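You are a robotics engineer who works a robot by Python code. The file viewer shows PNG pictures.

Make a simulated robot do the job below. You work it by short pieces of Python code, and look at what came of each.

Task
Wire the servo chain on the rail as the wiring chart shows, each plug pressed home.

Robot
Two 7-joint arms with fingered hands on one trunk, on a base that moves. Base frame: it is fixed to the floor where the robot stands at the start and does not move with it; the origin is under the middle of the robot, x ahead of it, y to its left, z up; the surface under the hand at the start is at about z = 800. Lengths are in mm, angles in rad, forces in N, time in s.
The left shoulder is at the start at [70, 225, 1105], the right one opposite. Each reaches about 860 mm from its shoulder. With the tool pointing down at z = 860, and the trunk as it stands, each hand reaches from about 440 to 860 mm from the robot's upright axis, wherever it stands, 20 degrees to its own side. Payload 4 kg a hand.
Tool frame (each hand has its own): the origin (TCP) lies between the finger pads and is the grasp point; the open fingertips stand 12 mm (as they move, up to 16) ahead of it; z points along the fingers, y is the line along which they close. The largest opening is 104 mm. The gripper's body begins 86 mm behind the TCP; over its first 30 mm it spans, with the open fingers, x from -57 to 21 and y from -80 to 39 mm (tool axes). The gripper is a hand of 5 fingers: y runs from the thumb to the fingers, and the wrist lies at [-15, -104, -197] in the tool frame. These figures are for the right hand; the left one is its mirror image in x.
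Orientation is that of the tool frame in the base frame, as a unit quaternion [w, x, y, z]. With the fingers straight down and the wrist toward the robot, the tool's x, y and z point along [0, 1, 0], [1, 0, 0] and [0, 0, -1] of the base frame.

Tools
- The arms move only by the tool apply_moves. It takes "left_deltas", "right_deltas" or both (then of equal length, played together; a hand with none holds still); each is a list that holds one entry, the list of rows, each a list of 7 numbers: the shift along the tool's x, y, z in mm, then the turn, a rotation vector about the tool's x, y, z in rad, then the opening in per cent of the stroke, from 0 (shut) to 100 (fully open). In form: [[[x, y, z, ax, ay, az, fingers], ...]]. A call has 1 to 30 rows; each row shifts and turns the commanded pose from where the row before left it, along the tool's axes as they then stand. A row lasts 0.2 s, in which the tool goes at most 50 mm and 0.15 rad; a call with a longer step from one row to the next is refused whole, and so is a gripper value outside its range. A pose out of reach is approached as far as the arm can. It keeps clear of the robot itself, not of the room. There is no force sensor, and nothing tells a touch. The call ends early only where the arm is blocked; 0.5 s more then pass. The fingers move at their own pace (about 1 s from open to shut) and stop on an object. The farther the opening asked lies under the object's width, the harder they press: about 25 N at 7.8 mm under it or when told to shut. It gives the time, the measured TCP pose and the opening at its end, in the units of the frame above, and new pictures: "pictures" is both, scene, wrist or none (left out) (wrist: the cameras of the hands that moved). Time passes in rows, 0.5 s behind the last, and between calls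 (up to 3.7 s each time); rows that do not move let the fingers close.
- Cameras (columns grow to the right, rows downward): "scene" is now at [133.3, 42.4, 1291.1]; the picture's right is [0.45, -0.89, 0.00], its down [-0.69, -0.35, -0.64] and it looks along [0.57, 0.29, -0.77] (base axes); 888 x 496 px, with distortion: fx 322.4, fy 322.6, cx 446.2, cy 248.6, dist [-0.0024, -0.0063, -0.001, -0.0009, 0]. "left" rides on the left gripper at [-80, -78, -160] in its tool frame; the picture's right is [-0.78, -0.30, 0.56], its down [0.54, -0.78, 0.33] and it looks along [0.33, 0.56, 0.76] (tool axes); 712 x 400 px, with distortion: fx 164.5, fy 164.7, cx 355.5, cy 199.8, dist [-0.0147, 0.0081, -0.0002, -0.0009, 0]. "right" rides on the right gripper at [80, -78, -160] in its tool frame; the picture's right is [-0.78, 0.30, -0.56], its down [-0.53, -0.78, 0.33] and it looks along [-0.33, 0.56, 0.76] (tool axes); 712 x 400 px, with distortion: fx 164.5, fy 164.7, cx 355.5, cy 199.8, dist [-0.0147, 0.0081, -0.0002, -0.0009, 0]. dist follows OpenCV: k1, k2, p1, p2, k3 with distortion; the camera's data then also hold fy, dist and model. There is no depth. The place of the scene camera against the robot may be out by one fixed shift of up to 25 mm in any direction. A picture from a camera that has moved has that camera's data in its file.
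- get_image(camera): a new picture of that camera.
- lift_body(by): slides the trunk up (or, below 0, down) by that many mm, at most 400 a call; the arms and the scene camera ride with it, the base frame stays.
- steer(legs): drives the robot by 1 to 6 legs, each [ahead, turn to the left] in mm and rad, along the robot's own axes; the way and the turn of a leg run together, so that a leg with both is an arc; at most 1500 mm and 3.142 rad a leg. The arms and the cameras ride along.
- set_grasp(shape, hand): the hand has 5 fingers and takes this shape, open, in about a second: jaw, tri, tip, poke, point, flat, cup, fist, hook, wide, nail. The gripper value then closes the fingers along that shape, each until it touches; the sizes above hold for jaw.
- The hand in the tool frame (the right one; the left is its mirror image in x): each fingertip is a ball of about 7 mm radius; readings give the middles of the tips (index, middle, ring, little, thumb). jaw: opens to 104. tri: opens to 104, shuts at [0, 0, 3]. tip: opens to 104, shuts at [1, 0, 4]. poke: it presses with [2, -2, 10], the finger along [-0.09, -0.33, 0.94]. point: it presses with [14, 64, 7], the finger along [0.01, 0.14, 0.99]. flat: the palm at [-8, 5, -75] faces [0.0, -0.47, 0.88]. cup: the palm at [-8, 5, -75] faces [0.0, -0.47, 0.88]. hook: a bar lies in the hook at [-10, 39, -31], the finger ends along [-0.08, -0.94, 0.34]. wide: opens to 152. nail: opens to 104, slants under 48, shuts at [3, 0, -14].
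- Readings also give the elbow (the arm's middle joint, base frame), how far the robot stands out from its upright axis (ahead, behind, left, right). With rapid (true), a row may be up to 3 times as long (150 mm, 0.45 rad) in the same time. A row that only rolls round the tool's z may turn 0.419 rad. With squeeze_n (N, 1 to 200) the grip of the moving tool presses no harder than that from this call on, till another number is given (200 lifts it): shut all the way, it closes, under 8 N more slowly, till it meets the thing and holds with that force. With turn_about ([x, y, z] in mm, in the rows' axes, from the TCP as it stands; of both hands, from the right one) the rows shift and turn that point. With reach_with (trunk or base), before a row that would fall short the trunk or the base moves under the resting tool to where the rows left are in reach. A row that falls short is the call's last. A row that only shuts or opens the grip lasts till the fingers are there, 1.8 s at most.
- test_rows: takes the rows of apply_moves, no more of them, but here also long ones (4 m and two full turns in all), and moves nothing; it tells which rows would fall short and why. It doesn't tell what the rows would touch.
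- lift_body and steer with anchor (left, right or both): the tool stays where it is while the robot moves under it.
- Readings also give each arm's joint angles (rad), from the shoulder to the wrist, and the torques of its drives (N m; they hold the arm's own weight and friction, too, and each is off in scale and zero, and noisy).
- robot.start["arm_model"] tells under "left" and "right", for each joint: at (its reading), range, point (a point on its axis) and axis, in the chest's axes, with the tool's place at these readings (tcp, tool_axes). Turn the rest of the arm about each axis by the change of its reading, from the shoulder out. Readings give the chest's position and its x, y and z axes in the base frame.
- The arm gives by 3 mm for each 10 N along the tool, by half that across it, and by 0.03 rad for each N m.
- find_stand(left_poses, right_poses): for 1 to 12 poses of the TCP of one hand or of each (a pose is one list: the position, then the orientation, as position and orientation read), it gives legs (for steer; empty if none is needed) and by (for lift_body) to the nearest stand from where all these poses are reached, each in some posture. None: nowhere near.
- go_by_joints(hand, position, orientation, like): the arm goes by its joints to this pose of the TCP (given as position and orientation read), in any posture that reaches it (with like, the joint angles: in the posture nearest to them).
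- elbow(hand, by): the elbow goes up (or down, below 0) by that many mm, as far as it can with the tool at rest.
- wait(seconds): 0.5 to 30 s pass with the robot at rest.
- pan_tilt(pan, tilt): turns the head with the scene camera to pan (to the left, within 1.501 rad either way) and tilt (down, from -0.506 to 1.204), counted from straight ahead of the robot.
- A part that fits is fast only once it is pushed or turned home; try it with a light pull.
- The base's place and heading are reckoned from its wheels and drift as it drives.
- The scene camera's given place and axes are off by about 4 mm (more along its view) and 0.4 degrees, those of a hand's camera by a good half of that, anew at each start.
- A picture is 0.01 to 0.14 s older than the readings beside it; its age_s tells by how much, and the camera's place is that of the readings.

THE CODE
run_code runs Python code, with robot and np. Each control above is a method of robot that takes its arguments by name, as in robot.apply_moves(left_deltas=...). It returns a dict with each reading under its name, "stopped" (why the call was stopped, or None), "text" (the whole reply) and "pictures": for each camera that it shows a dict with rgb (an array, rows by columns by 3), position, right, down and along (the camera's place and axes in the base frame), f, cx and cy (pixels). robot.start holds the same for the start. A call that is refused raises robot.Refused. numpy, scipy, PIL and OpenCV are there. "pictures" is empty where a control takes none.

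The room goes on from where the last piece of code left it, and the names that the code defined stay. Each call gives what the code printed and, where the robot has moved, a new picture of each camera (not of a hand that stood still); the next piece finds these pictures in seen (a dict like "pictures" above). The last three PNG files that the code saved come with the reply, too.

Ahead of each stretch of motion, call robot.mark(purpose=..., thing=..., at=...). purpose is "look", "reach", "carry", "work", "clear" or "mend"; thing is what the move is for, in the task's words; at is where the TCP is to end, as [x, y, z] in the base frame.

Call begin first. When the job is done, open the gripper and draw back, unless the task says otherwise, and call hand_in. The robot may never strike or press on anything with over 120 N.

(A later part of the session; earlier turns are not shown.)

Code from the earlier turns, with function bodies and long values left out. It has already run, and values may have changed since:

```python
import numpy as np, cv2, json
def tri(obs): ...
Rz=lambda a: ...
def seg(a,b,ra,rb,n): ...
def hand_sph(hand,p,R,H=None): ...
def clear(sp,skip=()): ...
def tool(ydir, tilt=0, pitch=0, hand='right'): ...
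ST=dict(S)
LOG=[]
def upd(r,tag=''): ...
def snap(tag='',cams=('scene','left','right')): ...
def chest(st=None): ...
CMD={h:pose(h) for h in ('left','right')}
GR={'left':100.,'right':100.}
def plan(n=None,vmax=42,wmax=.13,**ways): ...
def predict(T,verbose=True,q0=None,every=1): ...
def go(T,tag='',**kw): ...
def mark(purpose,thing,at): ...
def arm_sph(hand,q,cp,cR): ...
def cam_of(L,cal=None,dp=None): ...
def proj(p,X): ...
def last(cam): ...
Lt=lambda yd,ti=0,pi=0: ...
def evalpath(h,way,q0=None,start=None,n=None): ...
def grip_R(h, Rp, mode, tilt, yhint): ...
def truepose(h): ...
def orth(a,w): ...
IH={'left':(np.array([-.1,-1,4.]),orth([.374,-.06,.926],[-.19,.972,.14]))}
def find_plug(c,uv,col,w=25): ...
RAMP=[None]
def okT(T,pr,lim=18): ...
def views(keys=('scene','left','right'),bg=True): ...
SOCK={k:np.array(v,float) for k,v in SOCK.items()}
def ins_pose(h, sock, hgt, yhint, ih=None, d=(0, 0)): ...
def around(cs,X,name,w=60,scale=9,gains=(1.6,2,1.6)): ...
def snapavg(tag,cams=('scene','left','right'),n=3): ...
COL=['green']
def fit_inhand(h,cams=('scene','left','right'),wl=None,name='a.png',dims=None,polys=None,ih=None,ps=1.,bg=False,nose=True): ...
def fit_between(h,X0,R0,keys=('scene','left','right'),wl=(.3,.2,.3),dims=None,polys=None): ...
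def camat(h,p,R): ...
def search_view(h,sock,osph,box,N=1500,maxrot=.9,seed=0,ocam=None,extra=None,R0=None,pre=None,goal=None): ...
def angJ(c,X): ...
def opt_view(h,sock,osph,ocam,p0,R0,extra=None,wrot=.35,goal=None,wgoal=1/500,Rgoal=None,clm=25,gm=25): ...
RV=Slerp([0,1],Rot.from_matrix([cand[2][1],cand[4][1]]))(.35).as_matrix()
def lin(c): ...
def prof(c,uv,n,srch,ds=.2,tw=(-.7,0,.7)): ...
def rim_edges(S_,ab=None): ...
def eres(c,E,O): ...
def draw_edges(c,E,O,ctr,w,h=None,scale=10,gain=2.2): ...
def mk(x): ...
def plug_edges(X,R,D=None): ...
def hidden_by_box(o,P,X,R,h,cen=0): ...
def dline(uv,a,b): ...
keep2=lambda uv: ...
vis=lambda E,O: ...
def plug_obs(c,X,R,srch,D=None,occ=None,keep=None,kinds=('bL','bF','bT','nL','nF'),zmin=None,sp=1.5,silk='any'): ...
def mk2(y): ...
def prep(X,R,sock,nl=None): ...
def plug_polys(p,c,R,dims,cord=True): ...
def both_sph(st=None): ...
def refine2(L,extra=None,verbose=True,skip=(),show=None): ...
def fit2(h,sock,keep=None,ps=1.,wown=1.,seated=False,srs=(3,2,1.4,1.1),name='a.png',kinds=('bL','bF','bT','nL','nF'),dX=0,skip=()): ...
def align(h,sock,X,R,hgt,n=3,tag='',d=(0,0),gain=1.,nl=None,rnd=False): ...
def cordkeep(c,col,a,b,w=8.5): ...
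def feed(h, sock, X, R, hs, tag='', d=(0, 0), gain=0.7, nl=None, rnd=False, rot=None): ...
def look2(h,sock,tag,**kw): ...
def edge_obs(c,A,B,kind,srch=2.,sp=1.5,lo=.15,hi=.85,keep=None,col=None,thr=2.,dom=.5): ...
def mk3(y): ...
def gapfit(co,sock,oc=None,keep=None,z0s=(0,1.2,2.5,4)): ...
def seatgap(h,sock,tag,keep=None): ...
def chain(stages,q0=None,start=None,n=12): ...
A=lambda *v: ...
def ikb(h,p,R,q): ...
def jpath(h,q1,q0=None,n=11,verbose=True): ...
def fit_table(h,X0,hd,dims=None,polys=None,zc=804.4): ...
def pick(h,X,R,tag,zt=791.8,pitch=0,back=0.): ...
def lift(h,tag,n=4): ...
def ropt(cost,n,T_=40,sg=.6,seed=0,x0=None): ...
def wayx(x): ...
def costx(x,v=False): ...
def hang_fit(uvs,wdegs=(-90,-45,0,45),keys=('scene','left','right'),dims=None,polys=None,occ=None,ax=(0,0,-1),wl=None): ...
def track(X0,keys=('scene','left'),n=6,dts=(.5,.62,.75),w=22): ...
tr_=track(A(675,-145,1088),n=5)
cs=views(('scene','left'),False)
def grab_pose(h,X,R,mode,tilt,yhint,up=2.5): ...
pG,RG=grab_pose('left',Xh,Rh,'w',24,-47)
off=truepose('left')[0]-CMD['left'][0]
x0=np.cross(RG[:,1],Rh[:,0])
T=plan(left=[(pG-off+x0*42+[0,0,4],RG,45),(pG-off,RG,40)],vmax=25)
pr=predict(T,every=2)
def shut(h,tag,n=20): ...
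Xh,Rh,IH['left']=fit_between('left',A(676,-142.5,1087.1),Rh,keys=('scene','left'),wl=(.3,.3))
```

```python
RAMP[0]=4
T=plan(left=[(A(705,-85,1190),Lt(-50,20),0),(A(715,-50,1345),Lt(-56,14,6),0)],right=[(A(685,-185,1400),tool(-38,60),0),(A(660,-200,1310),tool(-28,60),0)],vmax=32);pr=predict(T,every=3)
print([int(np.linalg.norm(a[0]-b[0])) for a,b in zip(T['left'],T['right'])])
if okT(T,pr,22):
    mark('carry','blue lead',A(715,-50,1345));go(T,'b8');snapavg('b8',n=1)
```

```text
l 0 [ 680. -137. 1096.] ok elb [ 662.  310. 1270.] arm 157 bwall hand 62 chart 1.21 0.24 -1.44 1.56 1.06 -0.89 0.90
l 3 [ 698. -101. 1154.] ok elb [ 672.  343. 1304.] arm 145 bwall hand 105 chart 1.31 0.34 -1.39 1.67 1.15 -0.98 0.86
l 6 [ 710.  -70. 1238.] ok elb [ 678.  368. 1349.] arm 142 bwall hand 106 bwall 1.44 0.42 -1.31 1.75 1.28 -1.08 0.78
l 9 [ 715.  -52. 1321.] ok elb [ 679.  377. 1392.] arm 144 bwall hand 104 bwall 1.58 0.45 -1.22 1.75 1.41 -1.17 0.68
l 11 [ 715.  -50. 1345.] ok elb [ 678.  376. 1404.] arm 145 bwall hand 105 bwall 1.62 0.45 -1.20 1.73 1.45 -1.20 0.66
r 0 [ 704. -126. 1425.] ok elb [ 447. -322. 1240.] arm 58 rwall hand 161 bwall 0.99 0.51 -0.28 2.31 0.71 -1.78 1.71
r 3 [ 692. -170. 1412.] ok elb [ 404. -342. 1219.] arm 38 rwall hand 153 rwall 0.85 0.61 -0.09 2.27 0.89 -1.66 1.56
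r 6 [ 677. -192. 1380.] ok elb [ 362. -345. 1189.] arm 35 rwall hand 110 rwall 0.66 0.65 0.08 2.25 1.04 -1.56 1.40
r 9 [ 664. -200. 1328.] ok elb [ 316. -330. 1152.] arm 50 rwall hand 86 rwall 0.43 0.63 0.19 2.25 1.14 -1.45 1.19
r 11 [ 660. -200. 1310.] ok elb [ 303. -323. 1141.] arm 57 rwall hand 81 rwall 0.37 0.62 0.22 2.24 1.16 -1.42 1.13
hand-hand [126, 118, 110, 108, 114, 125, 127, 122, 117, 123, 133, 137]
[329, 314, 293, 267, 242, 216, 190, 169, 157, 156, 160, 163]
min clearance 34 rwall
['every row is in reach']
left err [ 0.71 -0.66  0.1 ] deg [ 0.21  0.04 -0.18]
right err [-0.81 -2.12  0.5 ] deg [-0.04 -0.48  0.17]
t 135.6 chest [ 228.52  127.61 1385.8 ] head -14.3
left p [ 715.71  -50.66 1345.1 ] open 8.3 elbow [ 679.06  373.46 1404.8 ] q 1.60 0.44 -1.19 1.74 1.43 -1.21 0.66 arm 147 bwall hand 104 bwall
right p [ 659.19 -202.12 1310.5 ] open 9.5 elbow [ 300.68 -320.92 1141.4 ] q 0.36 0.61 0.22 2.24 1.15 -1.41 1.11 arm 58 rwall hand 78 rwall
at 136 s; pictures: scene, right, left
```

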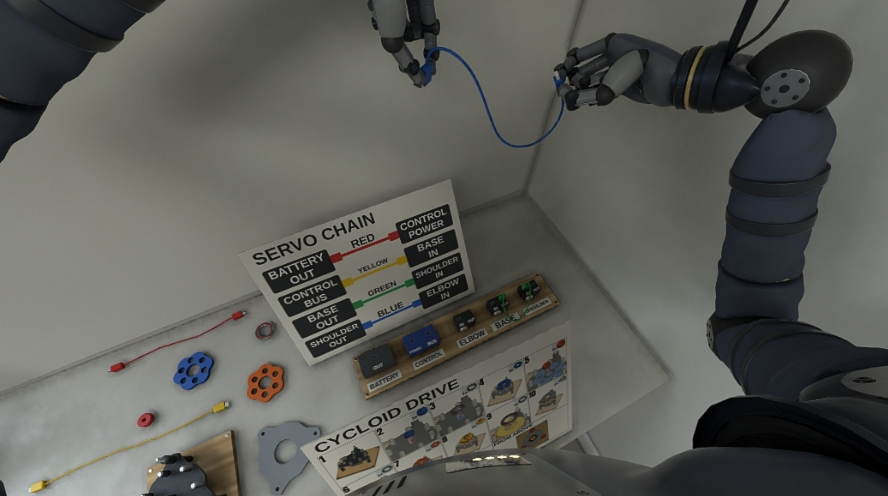

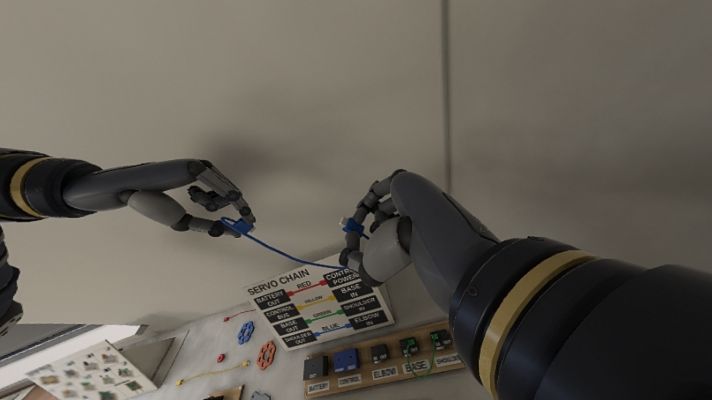

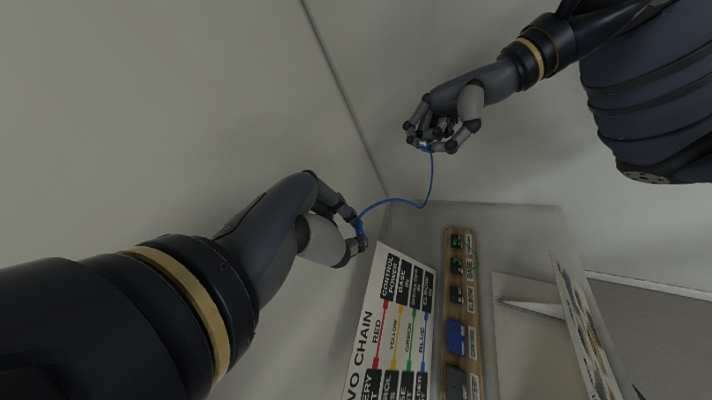

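```python
snapavg('b8b',n=3)
IH['left']=fit_inhand('left',ps=2,nose=False,wl=[.3,0,.3],name='b.png')
mark('clear','blue lead, first grip',CMD['right'][0])
upd(robot.set_grasp(shape='tip',hand='right'));GR['right']=100
upd(robot.wait(seconds=2.5));snap('b9')
```

```text
plug [709.58, -50.21, 1342.64] axis [0.178, 0.108, -0.978] width [0.479, -0.878, -0.009] sd [0.1, 0.08, 0.1] [0.8, 0.4, 0.6] rms 3.87
plug in tool [-2.92, -4.04, 2.38] pinch mid [-0.9  -2.6   2.35] pinch in plug frame [0.73, 1.3, -1.99] axis in tool [0.437, -0.089, 0.895] width in tool [-0.062, 0.99, 0.128]
at 142 s; pictures: scene, right, b.png
```

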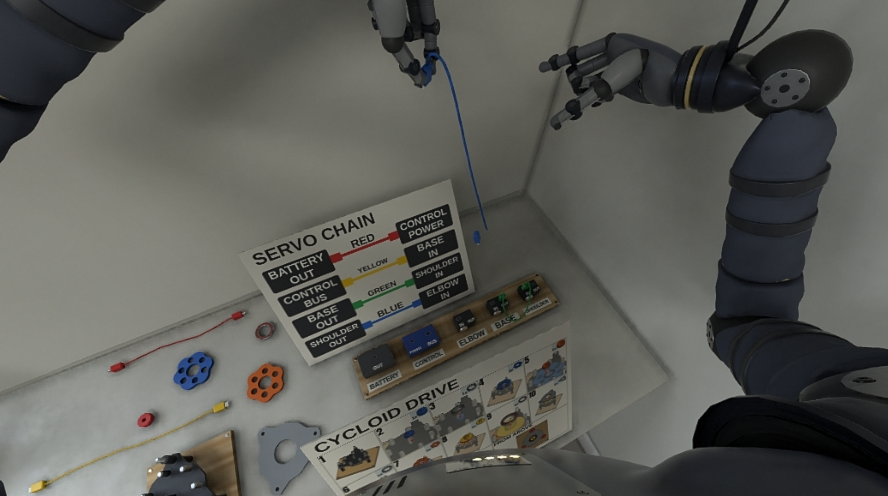

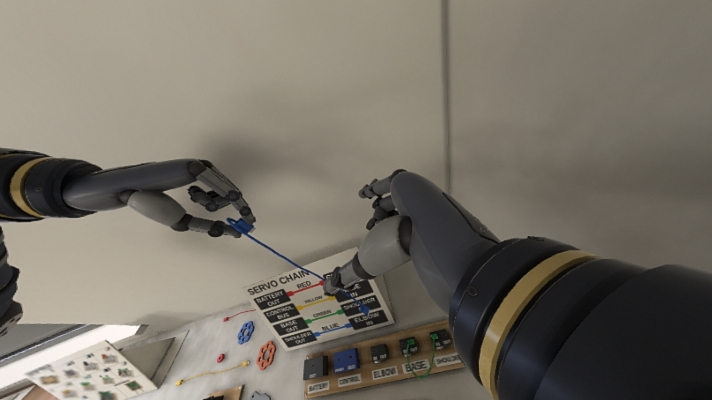

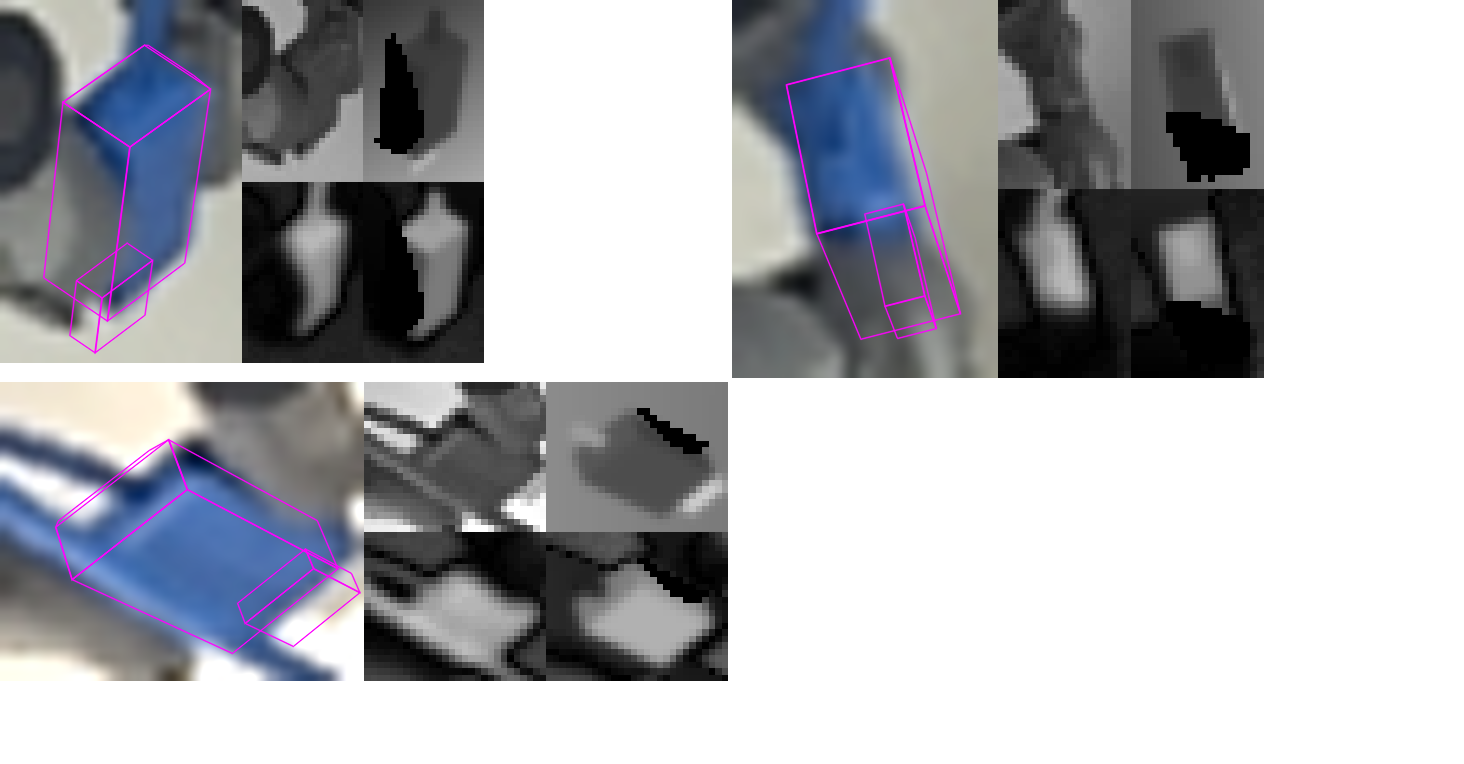

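```python
mark('reach','blue lead, hanging plug',A(680,-85,1040))
T=plan(right=[(A(660,-205,1180),tool(-12,42),45),(A(672,-175,1045),tool(8,28),36)],vmax=40);pr=predict(T,every=3)
if okT(T,pr,22):
    go(T,'b10');upd(robot.wait(seconds=2.));snap('b10');tr_=track(A(680,-85,1040),keys=('scene','right'),n=3,w=28)
```

```text
r 0 [ 660. -201. 1301.] ok elb [ 299. -323. 1142.] arm 57 rwall hand 78 rwall 0.35 0.62 0.21 2.23 1.16 -1.41 1.08
r 3 [ 660. -205. 1217.] ok elb [ 276. -324. 1138.] arm 56 rwall hand 66 rwall 0.27 0.65 0.13 2.11 1.19 -1.38 0.75
r 6 [ 665. -193. 1103.] ok elb [ 272. -317. 1131.] arm 63 rwall hand 74 rwall 0.24 0.63 -0.07 1.93 1.17 -1.30 0.30
r 9 [ 672. -175. 1045.] ok elb [ 283. -306. 1124.] arm 74 rwall hand 82 chart 0.26 0.59 -0.21 1.82 1.11 -1.26 0.11
min clearance 55 rwall
['every row is in reach']
right err [-1.64 -0.99  0.  ] deg [ 0.22 -0.12  0.18]
t 146.7 chest [ 227.35  127.25 1383.1 ] head -14.3
right p [ 670.36 -175.99 1045.  ] open 37.9 elbow [ 286.11 -304.55 1123.7 ] q 0.27 0.59 -0.20 1.81 1.12 -1.26 0.10 arm 75 rwall hand 83 chart
152.4 [ 666.47  -67.99 1081.94] [49.17 49.17]
155.0 [ 664.44  -78.66 1056.46] [4.3 4.3]
157.7 [ 681.23  -74.41 1054.08] [0.29 0.29]
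mean [ 670.71  -73.68 1064.16] ptp [16.79 10.67 27.86]
at 158 s; pictures: scene, right
```

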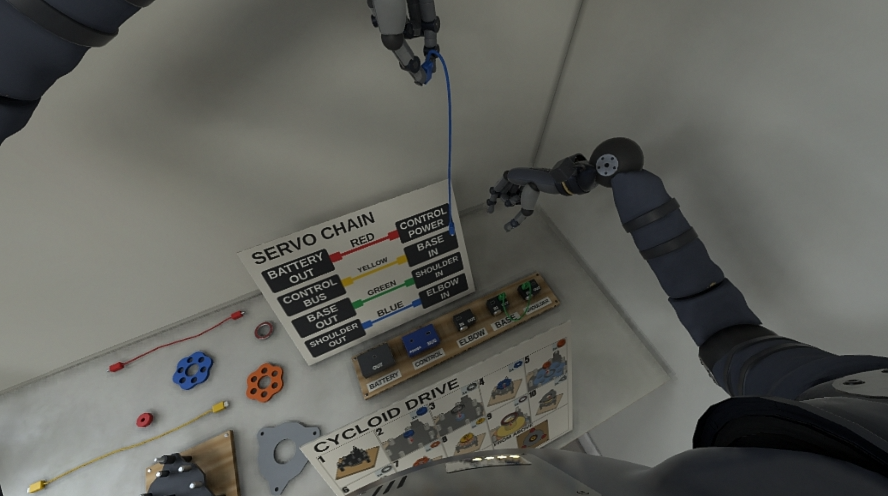

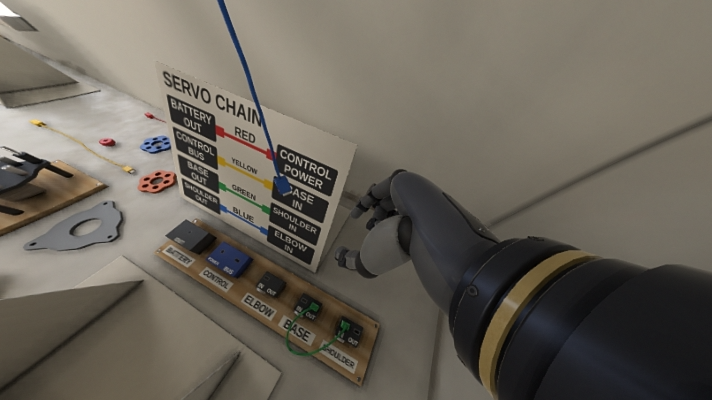

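```python
snapavg('b10b',n=2);cs=views(('scene','right'),False)
print(tri([(c,find_plug(c,proj(c,A(681,-74,1054)),'blue',16)) for c in cs]))
tr_=track(A(680,-76,1054),keys=('scene','right'),n=3,w=18)
snapavg('b10c',n=3);cs=views(('scene','left','right'),False);around(cs,tr_[-1],'b.png',w=44,scale=11)
```

```text
(array([ 680.35,  -73.83, 1056.43]), array([0.31, 0.31]))
158.7 [ 682.04  -73.29 1056.24] [1.18 1.18]
159.2 [ 682.45  -73.57 1057.05] [0.56 0.56]
160.1 [ 683.6   -72.54 1056.77] [0.62 0.62]
mean [ 682.7   -73.13 1056.69] ptp [1.56 1.03 0.8 ]
at 160 s; pictures: scene, b.png
```

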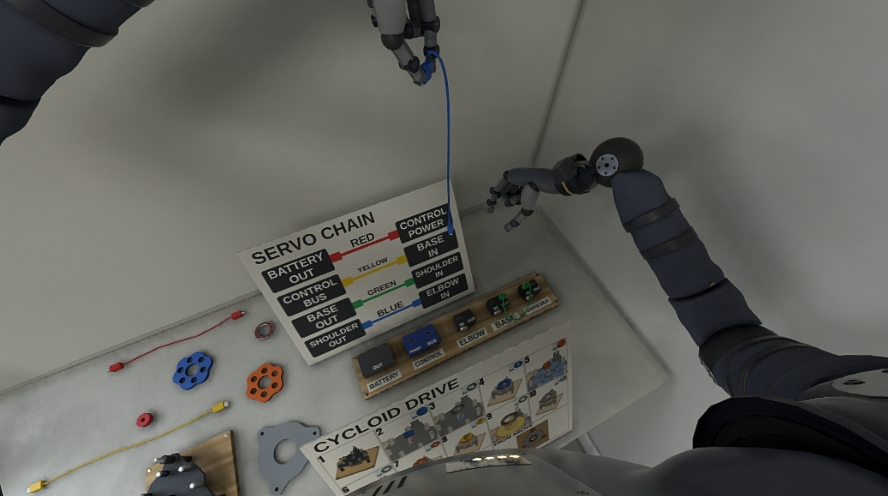

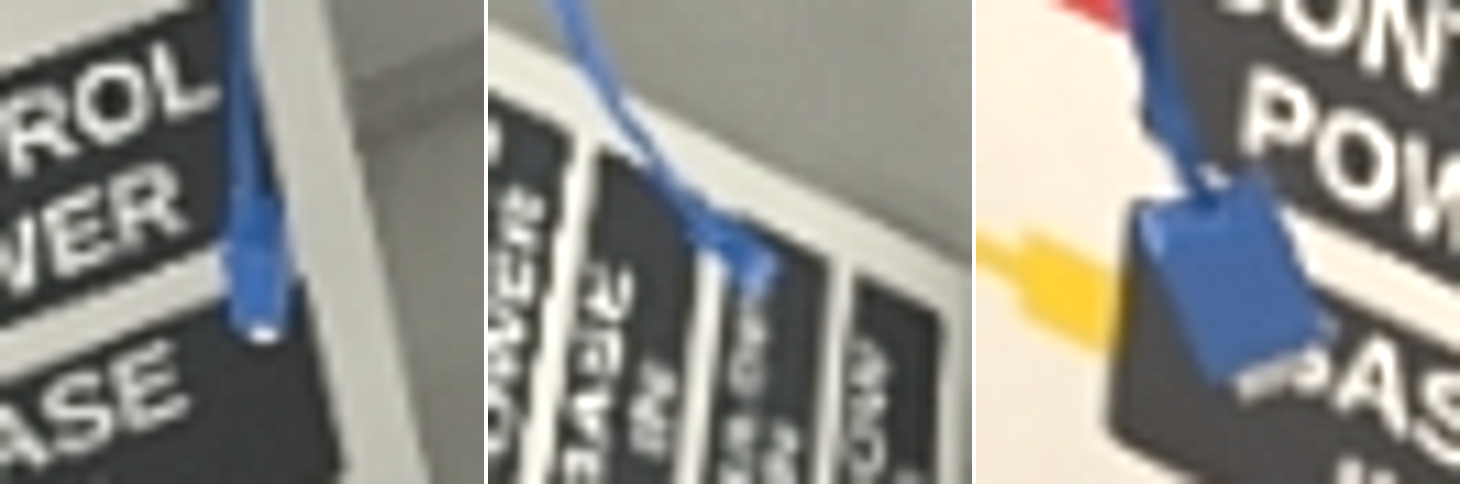

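```python
snapavg('b10d',n=3);cs=views(bg=False)
Xh,Rh=hang_fit([proj(c,tr_[-1]) for c in cs],wdegs=(-80,-45,-10),wl=[0,0,0])
```

```text
tri [ 684.44  -73.32 1057.62] [0.36 1.05 0.74] [[449.6, 225.8], [413.0, 267.4], [281.8, 180.0]]
plug [684.31, -72.31, 1053.07] axis [-0.064, -0.003, -0.998] width [-0.054, -0.999, 0.006] sd [0.14, 0.15, 0.27] [1.4, 0.7, 0.8] rms 4.08
   start -80 cost 59205 width deg -93.1
plug [683.54, -73.27, 1053.91] axis [-0.025, -0.073, -0.997] width [0.85, -0.527, 0.017] sd [0.07, 0.08, 0.14] [0.8, 0.6, 0.4] rms 3.13
   start -45 cost 42386 width deg -31.8
plug [683.55, -73.22, 1053.65] axis [-0.021, -0.063, -0.998] width [0.851, -0.525, 0.016] sd [0.07, 0.07, 0.14] [0.8, 0.5, 0.4] rms 3.04
   start -10 cost 42146 width deg -31.7
at 160 s; pictures: a.png
```

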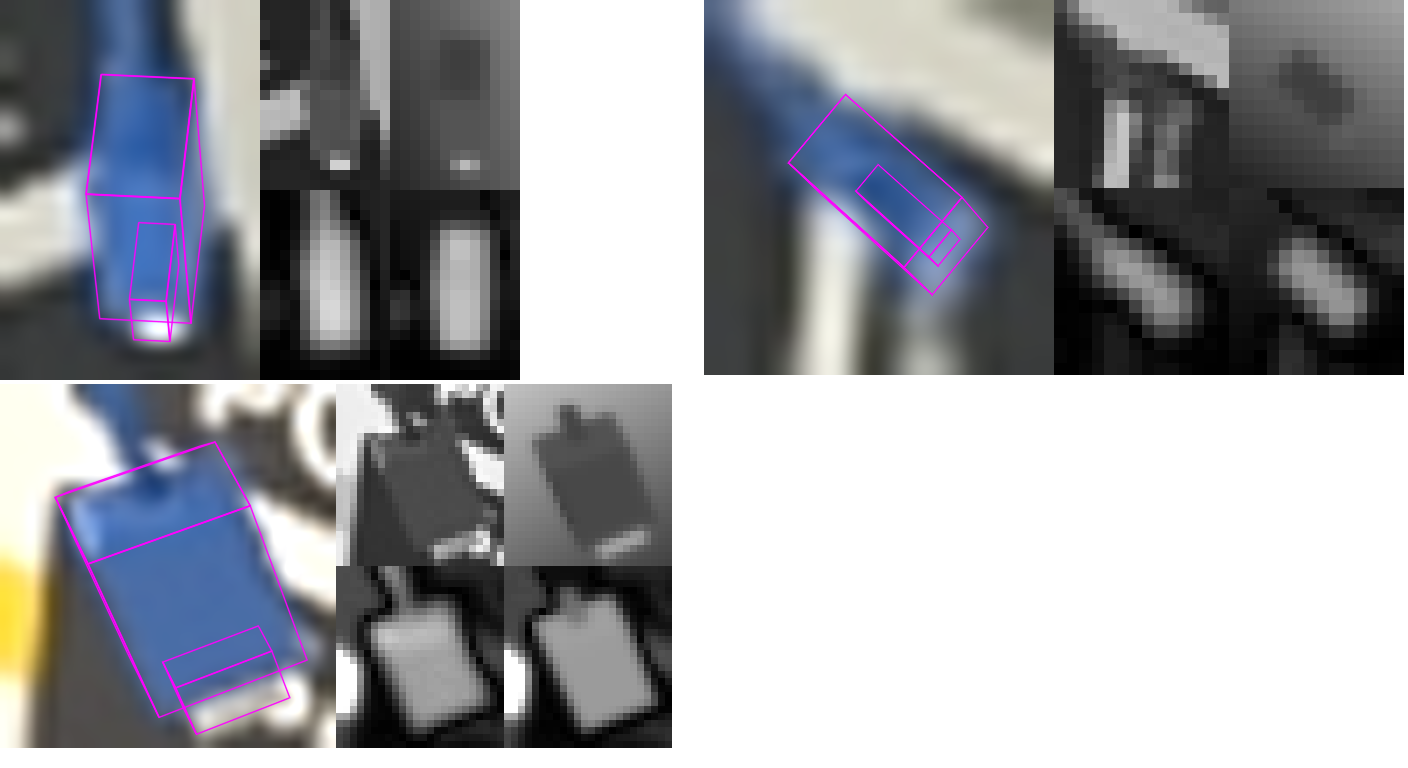

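```python
pl,Rl=CMD['left'];ctr=np.r_[Xh[:2],pl[2]];wayL=[(ctr+Rz(np.radians(a))@(pl-ctr),Rz(np.radians(a))@Rl,0) for a in (-12,-24,-36)]
Rh2=Rz(np.radians(-36))@Rh;pG,RG=grab_pose('right',Xh,Rh2,'t',27,20,up=3);x0=np.cross(RG[:,1],Rh2[:,0]);print(pG,RG[:,1],x0)
RAMP[0]=3;T=plan(left=wayL,right=[(pG-x0*32+[0,0,3],RG,34)],vmax=25,wmax=.1);pr=predict(T,every=3)
if okT(T,pr,22):
    go(T,'b11');upd(robot.wait(seconds=1.));snap('b11');tr_=track(Xh,keys=('scene','right'),n=2,w=14)
```

```text
[ 685.12  -74.53 1059.03] [ 0.92  0.38 -0.06] [-0.38  0.92 -0.02]
l 0 [ 716.  -51. 1345.] ok elb [ 678.  372. 1404.] arm 143 bwall hand 103 bwall 1.61 0.44 -1.20 1.72 1.47 -1.19 0.62
l 3 [ 720.  -59. 1345.] ok elb [ 680.  354. 1394.] arm 105 bwall hand 94 bwall 1.58 0.38 -1.15 1.56 1.65 -1.21 0.26
l 6 [ 722.  -69. 1345.] ok elb [ 681.  320. 1389.] arm 67 bwall hand 66 bwall 1.56 0.28 -1.11 1.35 1.81 -1.32 -0.12
l 8 [ 723.  -73. 1345.] ok elb [ 681.  307. 1389.] arm 56 bwall hand 55 bwall 1.56 0.24 -1.09 1.27 1.85 -1.37 -0.23
r 0 [ 673. -172. 1046.] ok elb [ 288. -305. 1122.] arm 75 rwall hand 79 chart 0.28 0.59 -0.22 1.81 1.11 -1.27 0.11
r 3 [ 683. -145. 1053.] ok elb [ 317. -299. 1125.] arm 81 rwall hand 60 chart 0.38 0.55 -0.30 1.78 1.11 -1.34 0.09
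r 6 [ 694. -114. 1060.] ok elb [ 350. -289. 1130.] arm 91 rwall hand 49 chart 0.48 0.49 -0.38 1.73 1.11 -1.40 0.07
r 8 [ 697. -104. 1063.] ok elb [ 361. -285. 1132.] arm 95 rwall hand 45 chart 0.51 0.47 -0.41 1.71 1.11 -1.42 0.06
hand-hand [182, 174, 162, 150, 138, 127, 115, 107, 104]
min clearance 45 chart
['every row is in reach']
left err [ 1.37 -0.82 -1.4 ] deg [ 0.14 -0.07 -0.01]
right err [-1.33  0.15  1.57] deg [-0.   -0.16  0.19]
t 162.3 chest [ 227.57  127.28 1383.1 ] head -14.3
left p [ 724.01  -73.74 1343.6 ] open 7.7 elbow [ 680.32  305.16 1387.5 ] q 1.55 0.23 -1.07 1.27 1.84 -1.38 -0.23 arm 55 bwall hand 54 bwall
right p [ 695.95 -103.97 1064.1 ] open 37.6 elbow [ 363.63 -284.83 1130.1 ] q 0.51 0.47 -0.41 1.72 1.11 -1.42 0.06 arm 94 rwall hand 46 chart
163.9 [ 685.54  -71.64 1056.74] [0.17 0.17]
164.5 [ 685.43  -71.68 1056.94] [0.16 0.16]
mean [ 685.49  -71.66 1056.84] ptp [0.11 0.04 0.2 ]
at 165 s; pictures: scene, right, left
```

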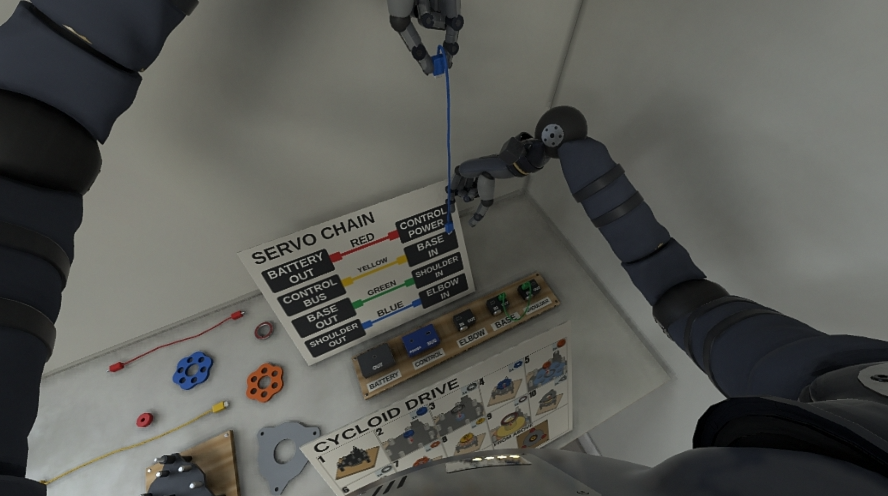

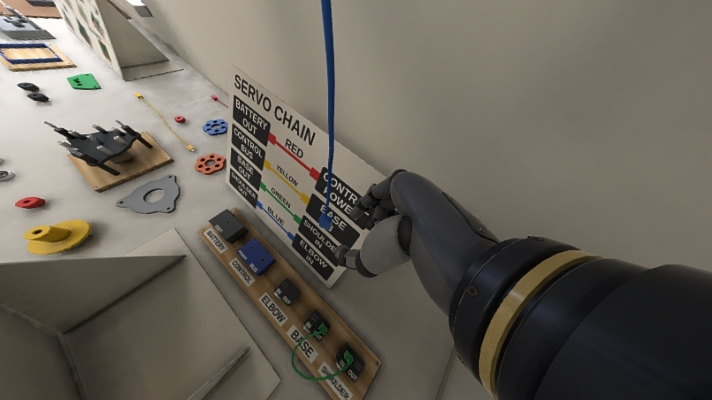

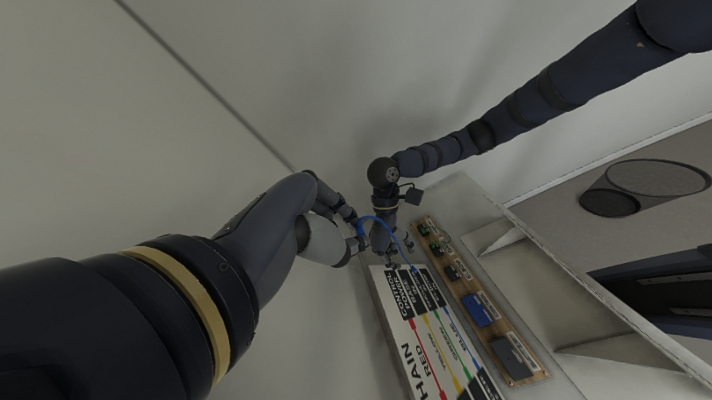

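```python
snapavg('b11b',n=3);cs=views(bg=False)
Xh,Rh=hang_fit([proj(c,tr_[-1]) for c in cs],wdegs=(-75,-55),wl=[0,0,0],ax=(-.05,-.04,-1))
IH['left']=fit_inhand('left',cams=('scene','left'),ps=1,nose=False,wl=[.3,0],name='b.png')
```

```text
tri [ 686.77  -71.52 1056.17] [0.77 0.52 0.59] [[448.6, 225.7], [413.3, 269.0], [324.4, 219.1]]
plug [686.88, -72.12, 1052.11] axis [-0.047, -0.053, -0.997] width [0.253, -0.967, 0.04] sd [0.08, 0.07, 0.22] [0.9, 0.4, 0.5] rms 3.08
   start -75 cost 40725 width deg -75.4
plug [686.89, -72.11, 1052.15] axis [-0.051, -0.055, -0.997] width [0.26, -0.965, 0.04] sd [0.08, 0.07, 0.2] [0.9, 0.4, 0.5] rms 3.08
   start -55 cost 40752 width deg -74.9
plug [720.4, -74.56, 1341.11] axis [0.246, -0.141, -0.959] width [-0.153, -0.983, 0.106] sd [0.23, 0.15, 0.2] [1.3, 0.8, 0.7] rms 4.56
plug in tool [-2.65, 0.82, 2.89] pinch mid [-1.6 -2.8  2.3] pinch in plug frame [-0.14, -3.73, -0.77] axis in tool [0.479, 0.035, 0.877] width in tool [-0.118, 0.993, 0.025]
at 165 s; pictures: a.png, b.png
```

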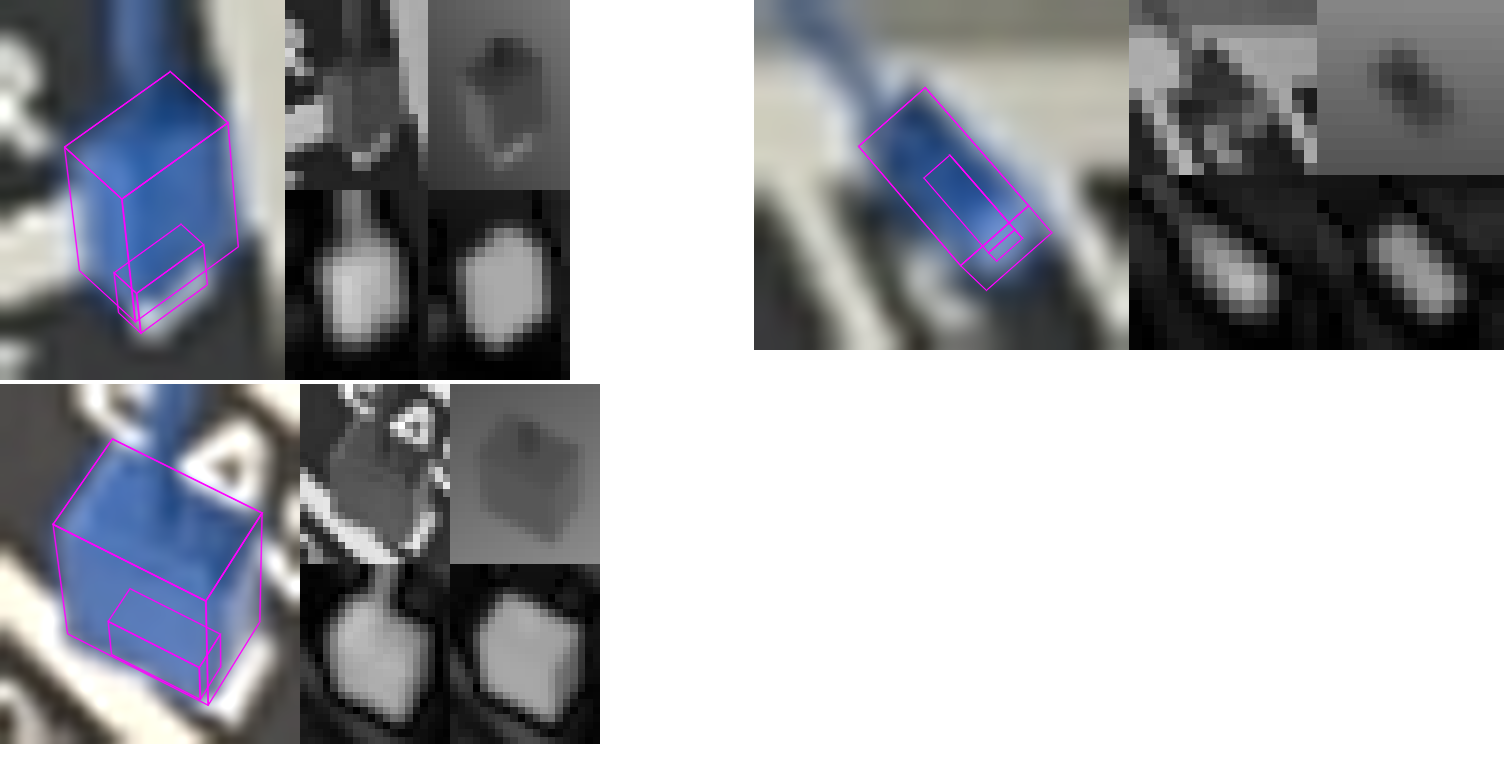

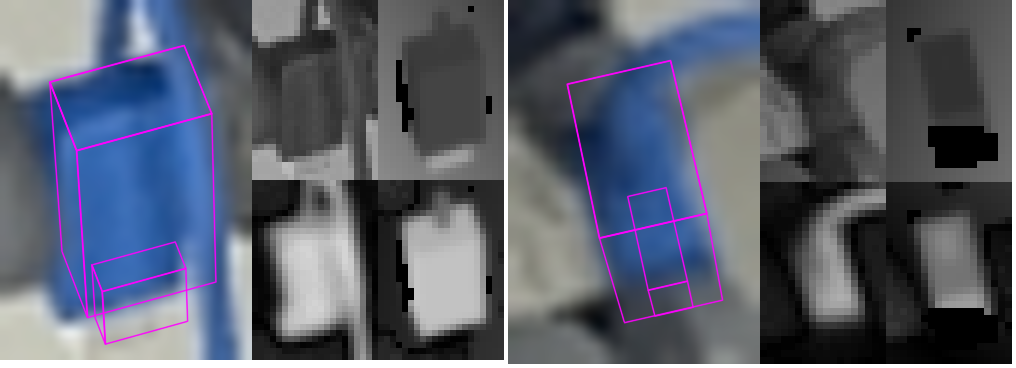

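```python
IH['left']=(A(-2.6,-2.8,2.6),orth([.45,-.05,.89],[-.06,1,.08]))
pG,RG=grab_pose('right',Xh,Rh,'t',27,15,up=3);off=truepose('right')[0]-CMD['right'][0];print(pG,off)
T=plan(right=[(pG-off,RG,28)],vmax=12);pr=predict(T,every=3)
if okT(T,pr,22):
    go(T,'b12');snapavg('b12',n=3)
    Xh,Rh,ih_=fit_between('right',Xh,Rh,keys=('scene','left','right'),wl=(0,0,0))
```

```text
[ 688.2   -73.52 1057.53] [-1.34  0.22  0.76]
r 0 [ 695.  -94. 1061.] ok elb [ 356. -282. 1127.] arm 90 cyc hand 46 chart 0.49 0.46 -0.42 1.76 1.06 -1.40 0.14
r 2 [ 690.  -74. 1057.] ok elb [ 346. -273. 1117.] arm 77 cyc hand 51 chart 0.44 0.44 -0.45 1.85 0.93 -1.38 0.28
min clearance 46 chart
['every row is in reach']
right err [ 0.84 -1.31  2.63] deg [ 0.09 -0.2   0.31]
t 165.6 chest [ 227.63  127.47 1383.1 ] head -14.3
right p [ 690.38  -75.06 1059.4 ] open 30.2 elbow [ 344.91 -274.79 1115.6 ] q 0.44 0.44 -0.44 1.85 0.94 -1.37 0.27 arm 77 cyc hand 52 chart
plug [687.01, -72.49, 1051.03] axis [-0.041, -0.109, -0.993] width [0.399, -0.913, 0.083] sd [0.1, 0.07, 0.27] [1.0, 0.5, 0.5] rms 3.02
plug in tool [-0.78, -1.43, 7.24] pinch mid [ 0.  -0.1  3.4] pinch in plug frame [-3.73, 1.43, -1.09] axis in tool [-0.503, -0.011, 0.864] width in tool [-0.856, 0.147, -0.496]
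at 166 s; pictures: scene, right, a.png
```

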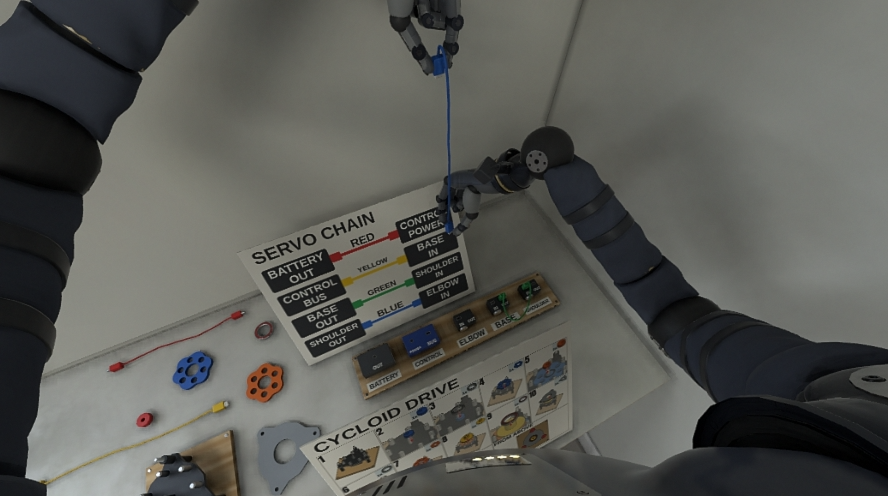

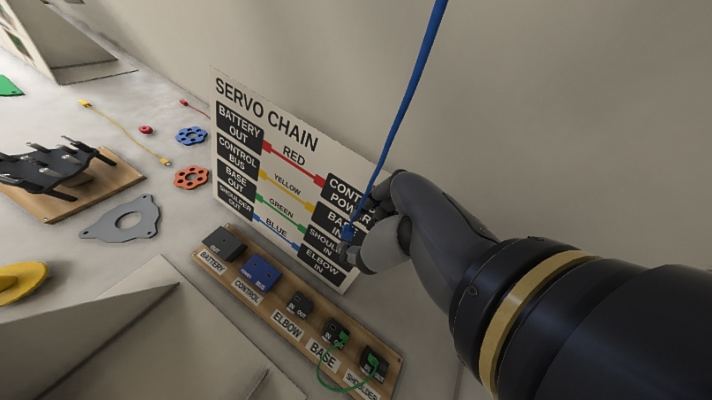

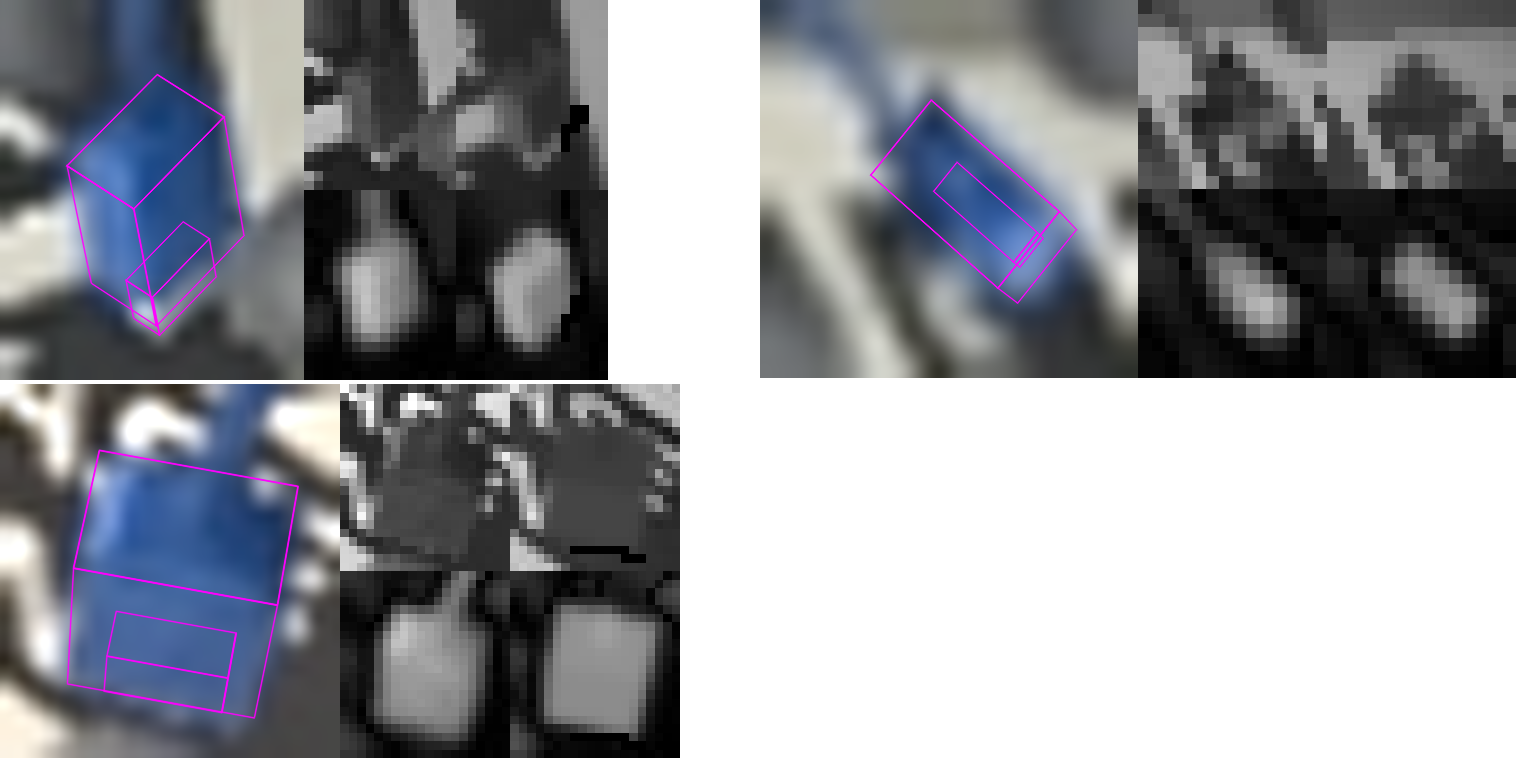

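```python
shut('right','b13');snapavg('b13',n=3)
Xh,Rh,IH['right']=fit_between('right',Xh,Rh,keys=('scene','left','right'),wl=(0,0,0))
def seated_sph(socks): return np.concatenate([np.r_[seg(SOCK[k],SOCK[k]+[0,0,25],9,9,4),seg(SOCK[k]+[0,0,25],SOCK[k]+[-12,0,42],4,6,3)] for k in socks])
gloop=seg(A(510,-175,868),A(510,-215,868),12,12,3)
pL,RL=ins_pose('left','ELB_IN',0,np.array([0,-1,0.]));osph=hand_sph('left',pL,RL);ocam=camat('left',pL,RL)
print(pL,RL[:,2],clear(osph,('table','rail')))
ex=np.r_[seated_sph(['BASE_OUT','SH_IN']),gloop]
cand=[opt_view('right','ELB_IN',osph,ocam,p,R,ex,wrot=.4,Rgoal=tool(0,28)) for p,R in [(A(640,-200,910),tool(0,15,35)),(A(620,-160,930),tool(-10,25,20)),(A(660,-190,900),RV)]]
for p,R in cand: print(evalpath('right',[(A(660,-180,1010),tool(5,25,10),0),(p,R,0)],n=10)[:4])
```

```text
shut 7.6 [[1.4, 8.4, 4.0], [-8.9, -3.8, -49.0], [-25.0, -7.1, -56.9], [-35.8, -7.9, -63.2], [0.0, -8.4, 1.9]]
plug [687.77, -72.64, 1052.1] axis [-0.098, -0.105, -0.99] width [0.37, -0.927, 0.062] sd [0.17, 0.11, 0.38] [1.3, 0.8, 0.7] rms 2.74
plug in tool [-0.84, -0.39, 5.89] pinch mid [0.7  0.   2.95] pinch in plug frame [-3.33, 0.11, -0.16] axis in tool [-0.488, -0.064, 0.871] width in tool [-0.87, 0.117, -0.479]
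[587.62 -51.22 855.99] [-0.45 -0.08 -0.89] (np.float64(16.388286005744604), 'chart')
2.62 [ 707. -157.  879.] sd [0.89 1.04 1.69] uv [140. 330.] cam [ 553. -166.  998.] cl 25 gap 35 occ 69 rot 1.11 y [ 0.88 -0.    0.48] z [ 0.42  0.49 -0.77]
2.36 [ 691. -169.  836.] sd [0.91 1.08 1.71] uv [166. 272.] cam [ 598. -182. 1007.] cl 25 gap 43 occ 70 rot 0.36 y [0.99 0.1  0.09] z [ 0.04  0.46 -0.88]
2.37 [ 707. -157.  841.] sd [0.84 1.06 1.48] uv [125. 265.] cam [ 565. -171.  973.] cl 25 gap 25 occ 72 rot 0.93 y [0.9  0.15 0.4 ] z [ 0.3   0.44 -0.84]
(np.float64(25.006485330285464), 'chart', np.float64(0.6135642391163727), array([ 0.03,  0.3 , -0.16,  1.33,  1.66, -0.57, -1.05]))
(np.float64(38.53114030678422), 'chart', np.float64(0.6165992849200019), array([ 0.2 ,  0.39, -0.31,  1.22,  1.22, -0.77, -0.48]))
(np.float64(33.475855715138415), 'chart', np.float64(0.6157917578546346), array([ 0.13,  0.32, -0.23,  1.18,  1.59, -0.65, -1.09]))
at 167 s; pictures: scene, right, a.png
```

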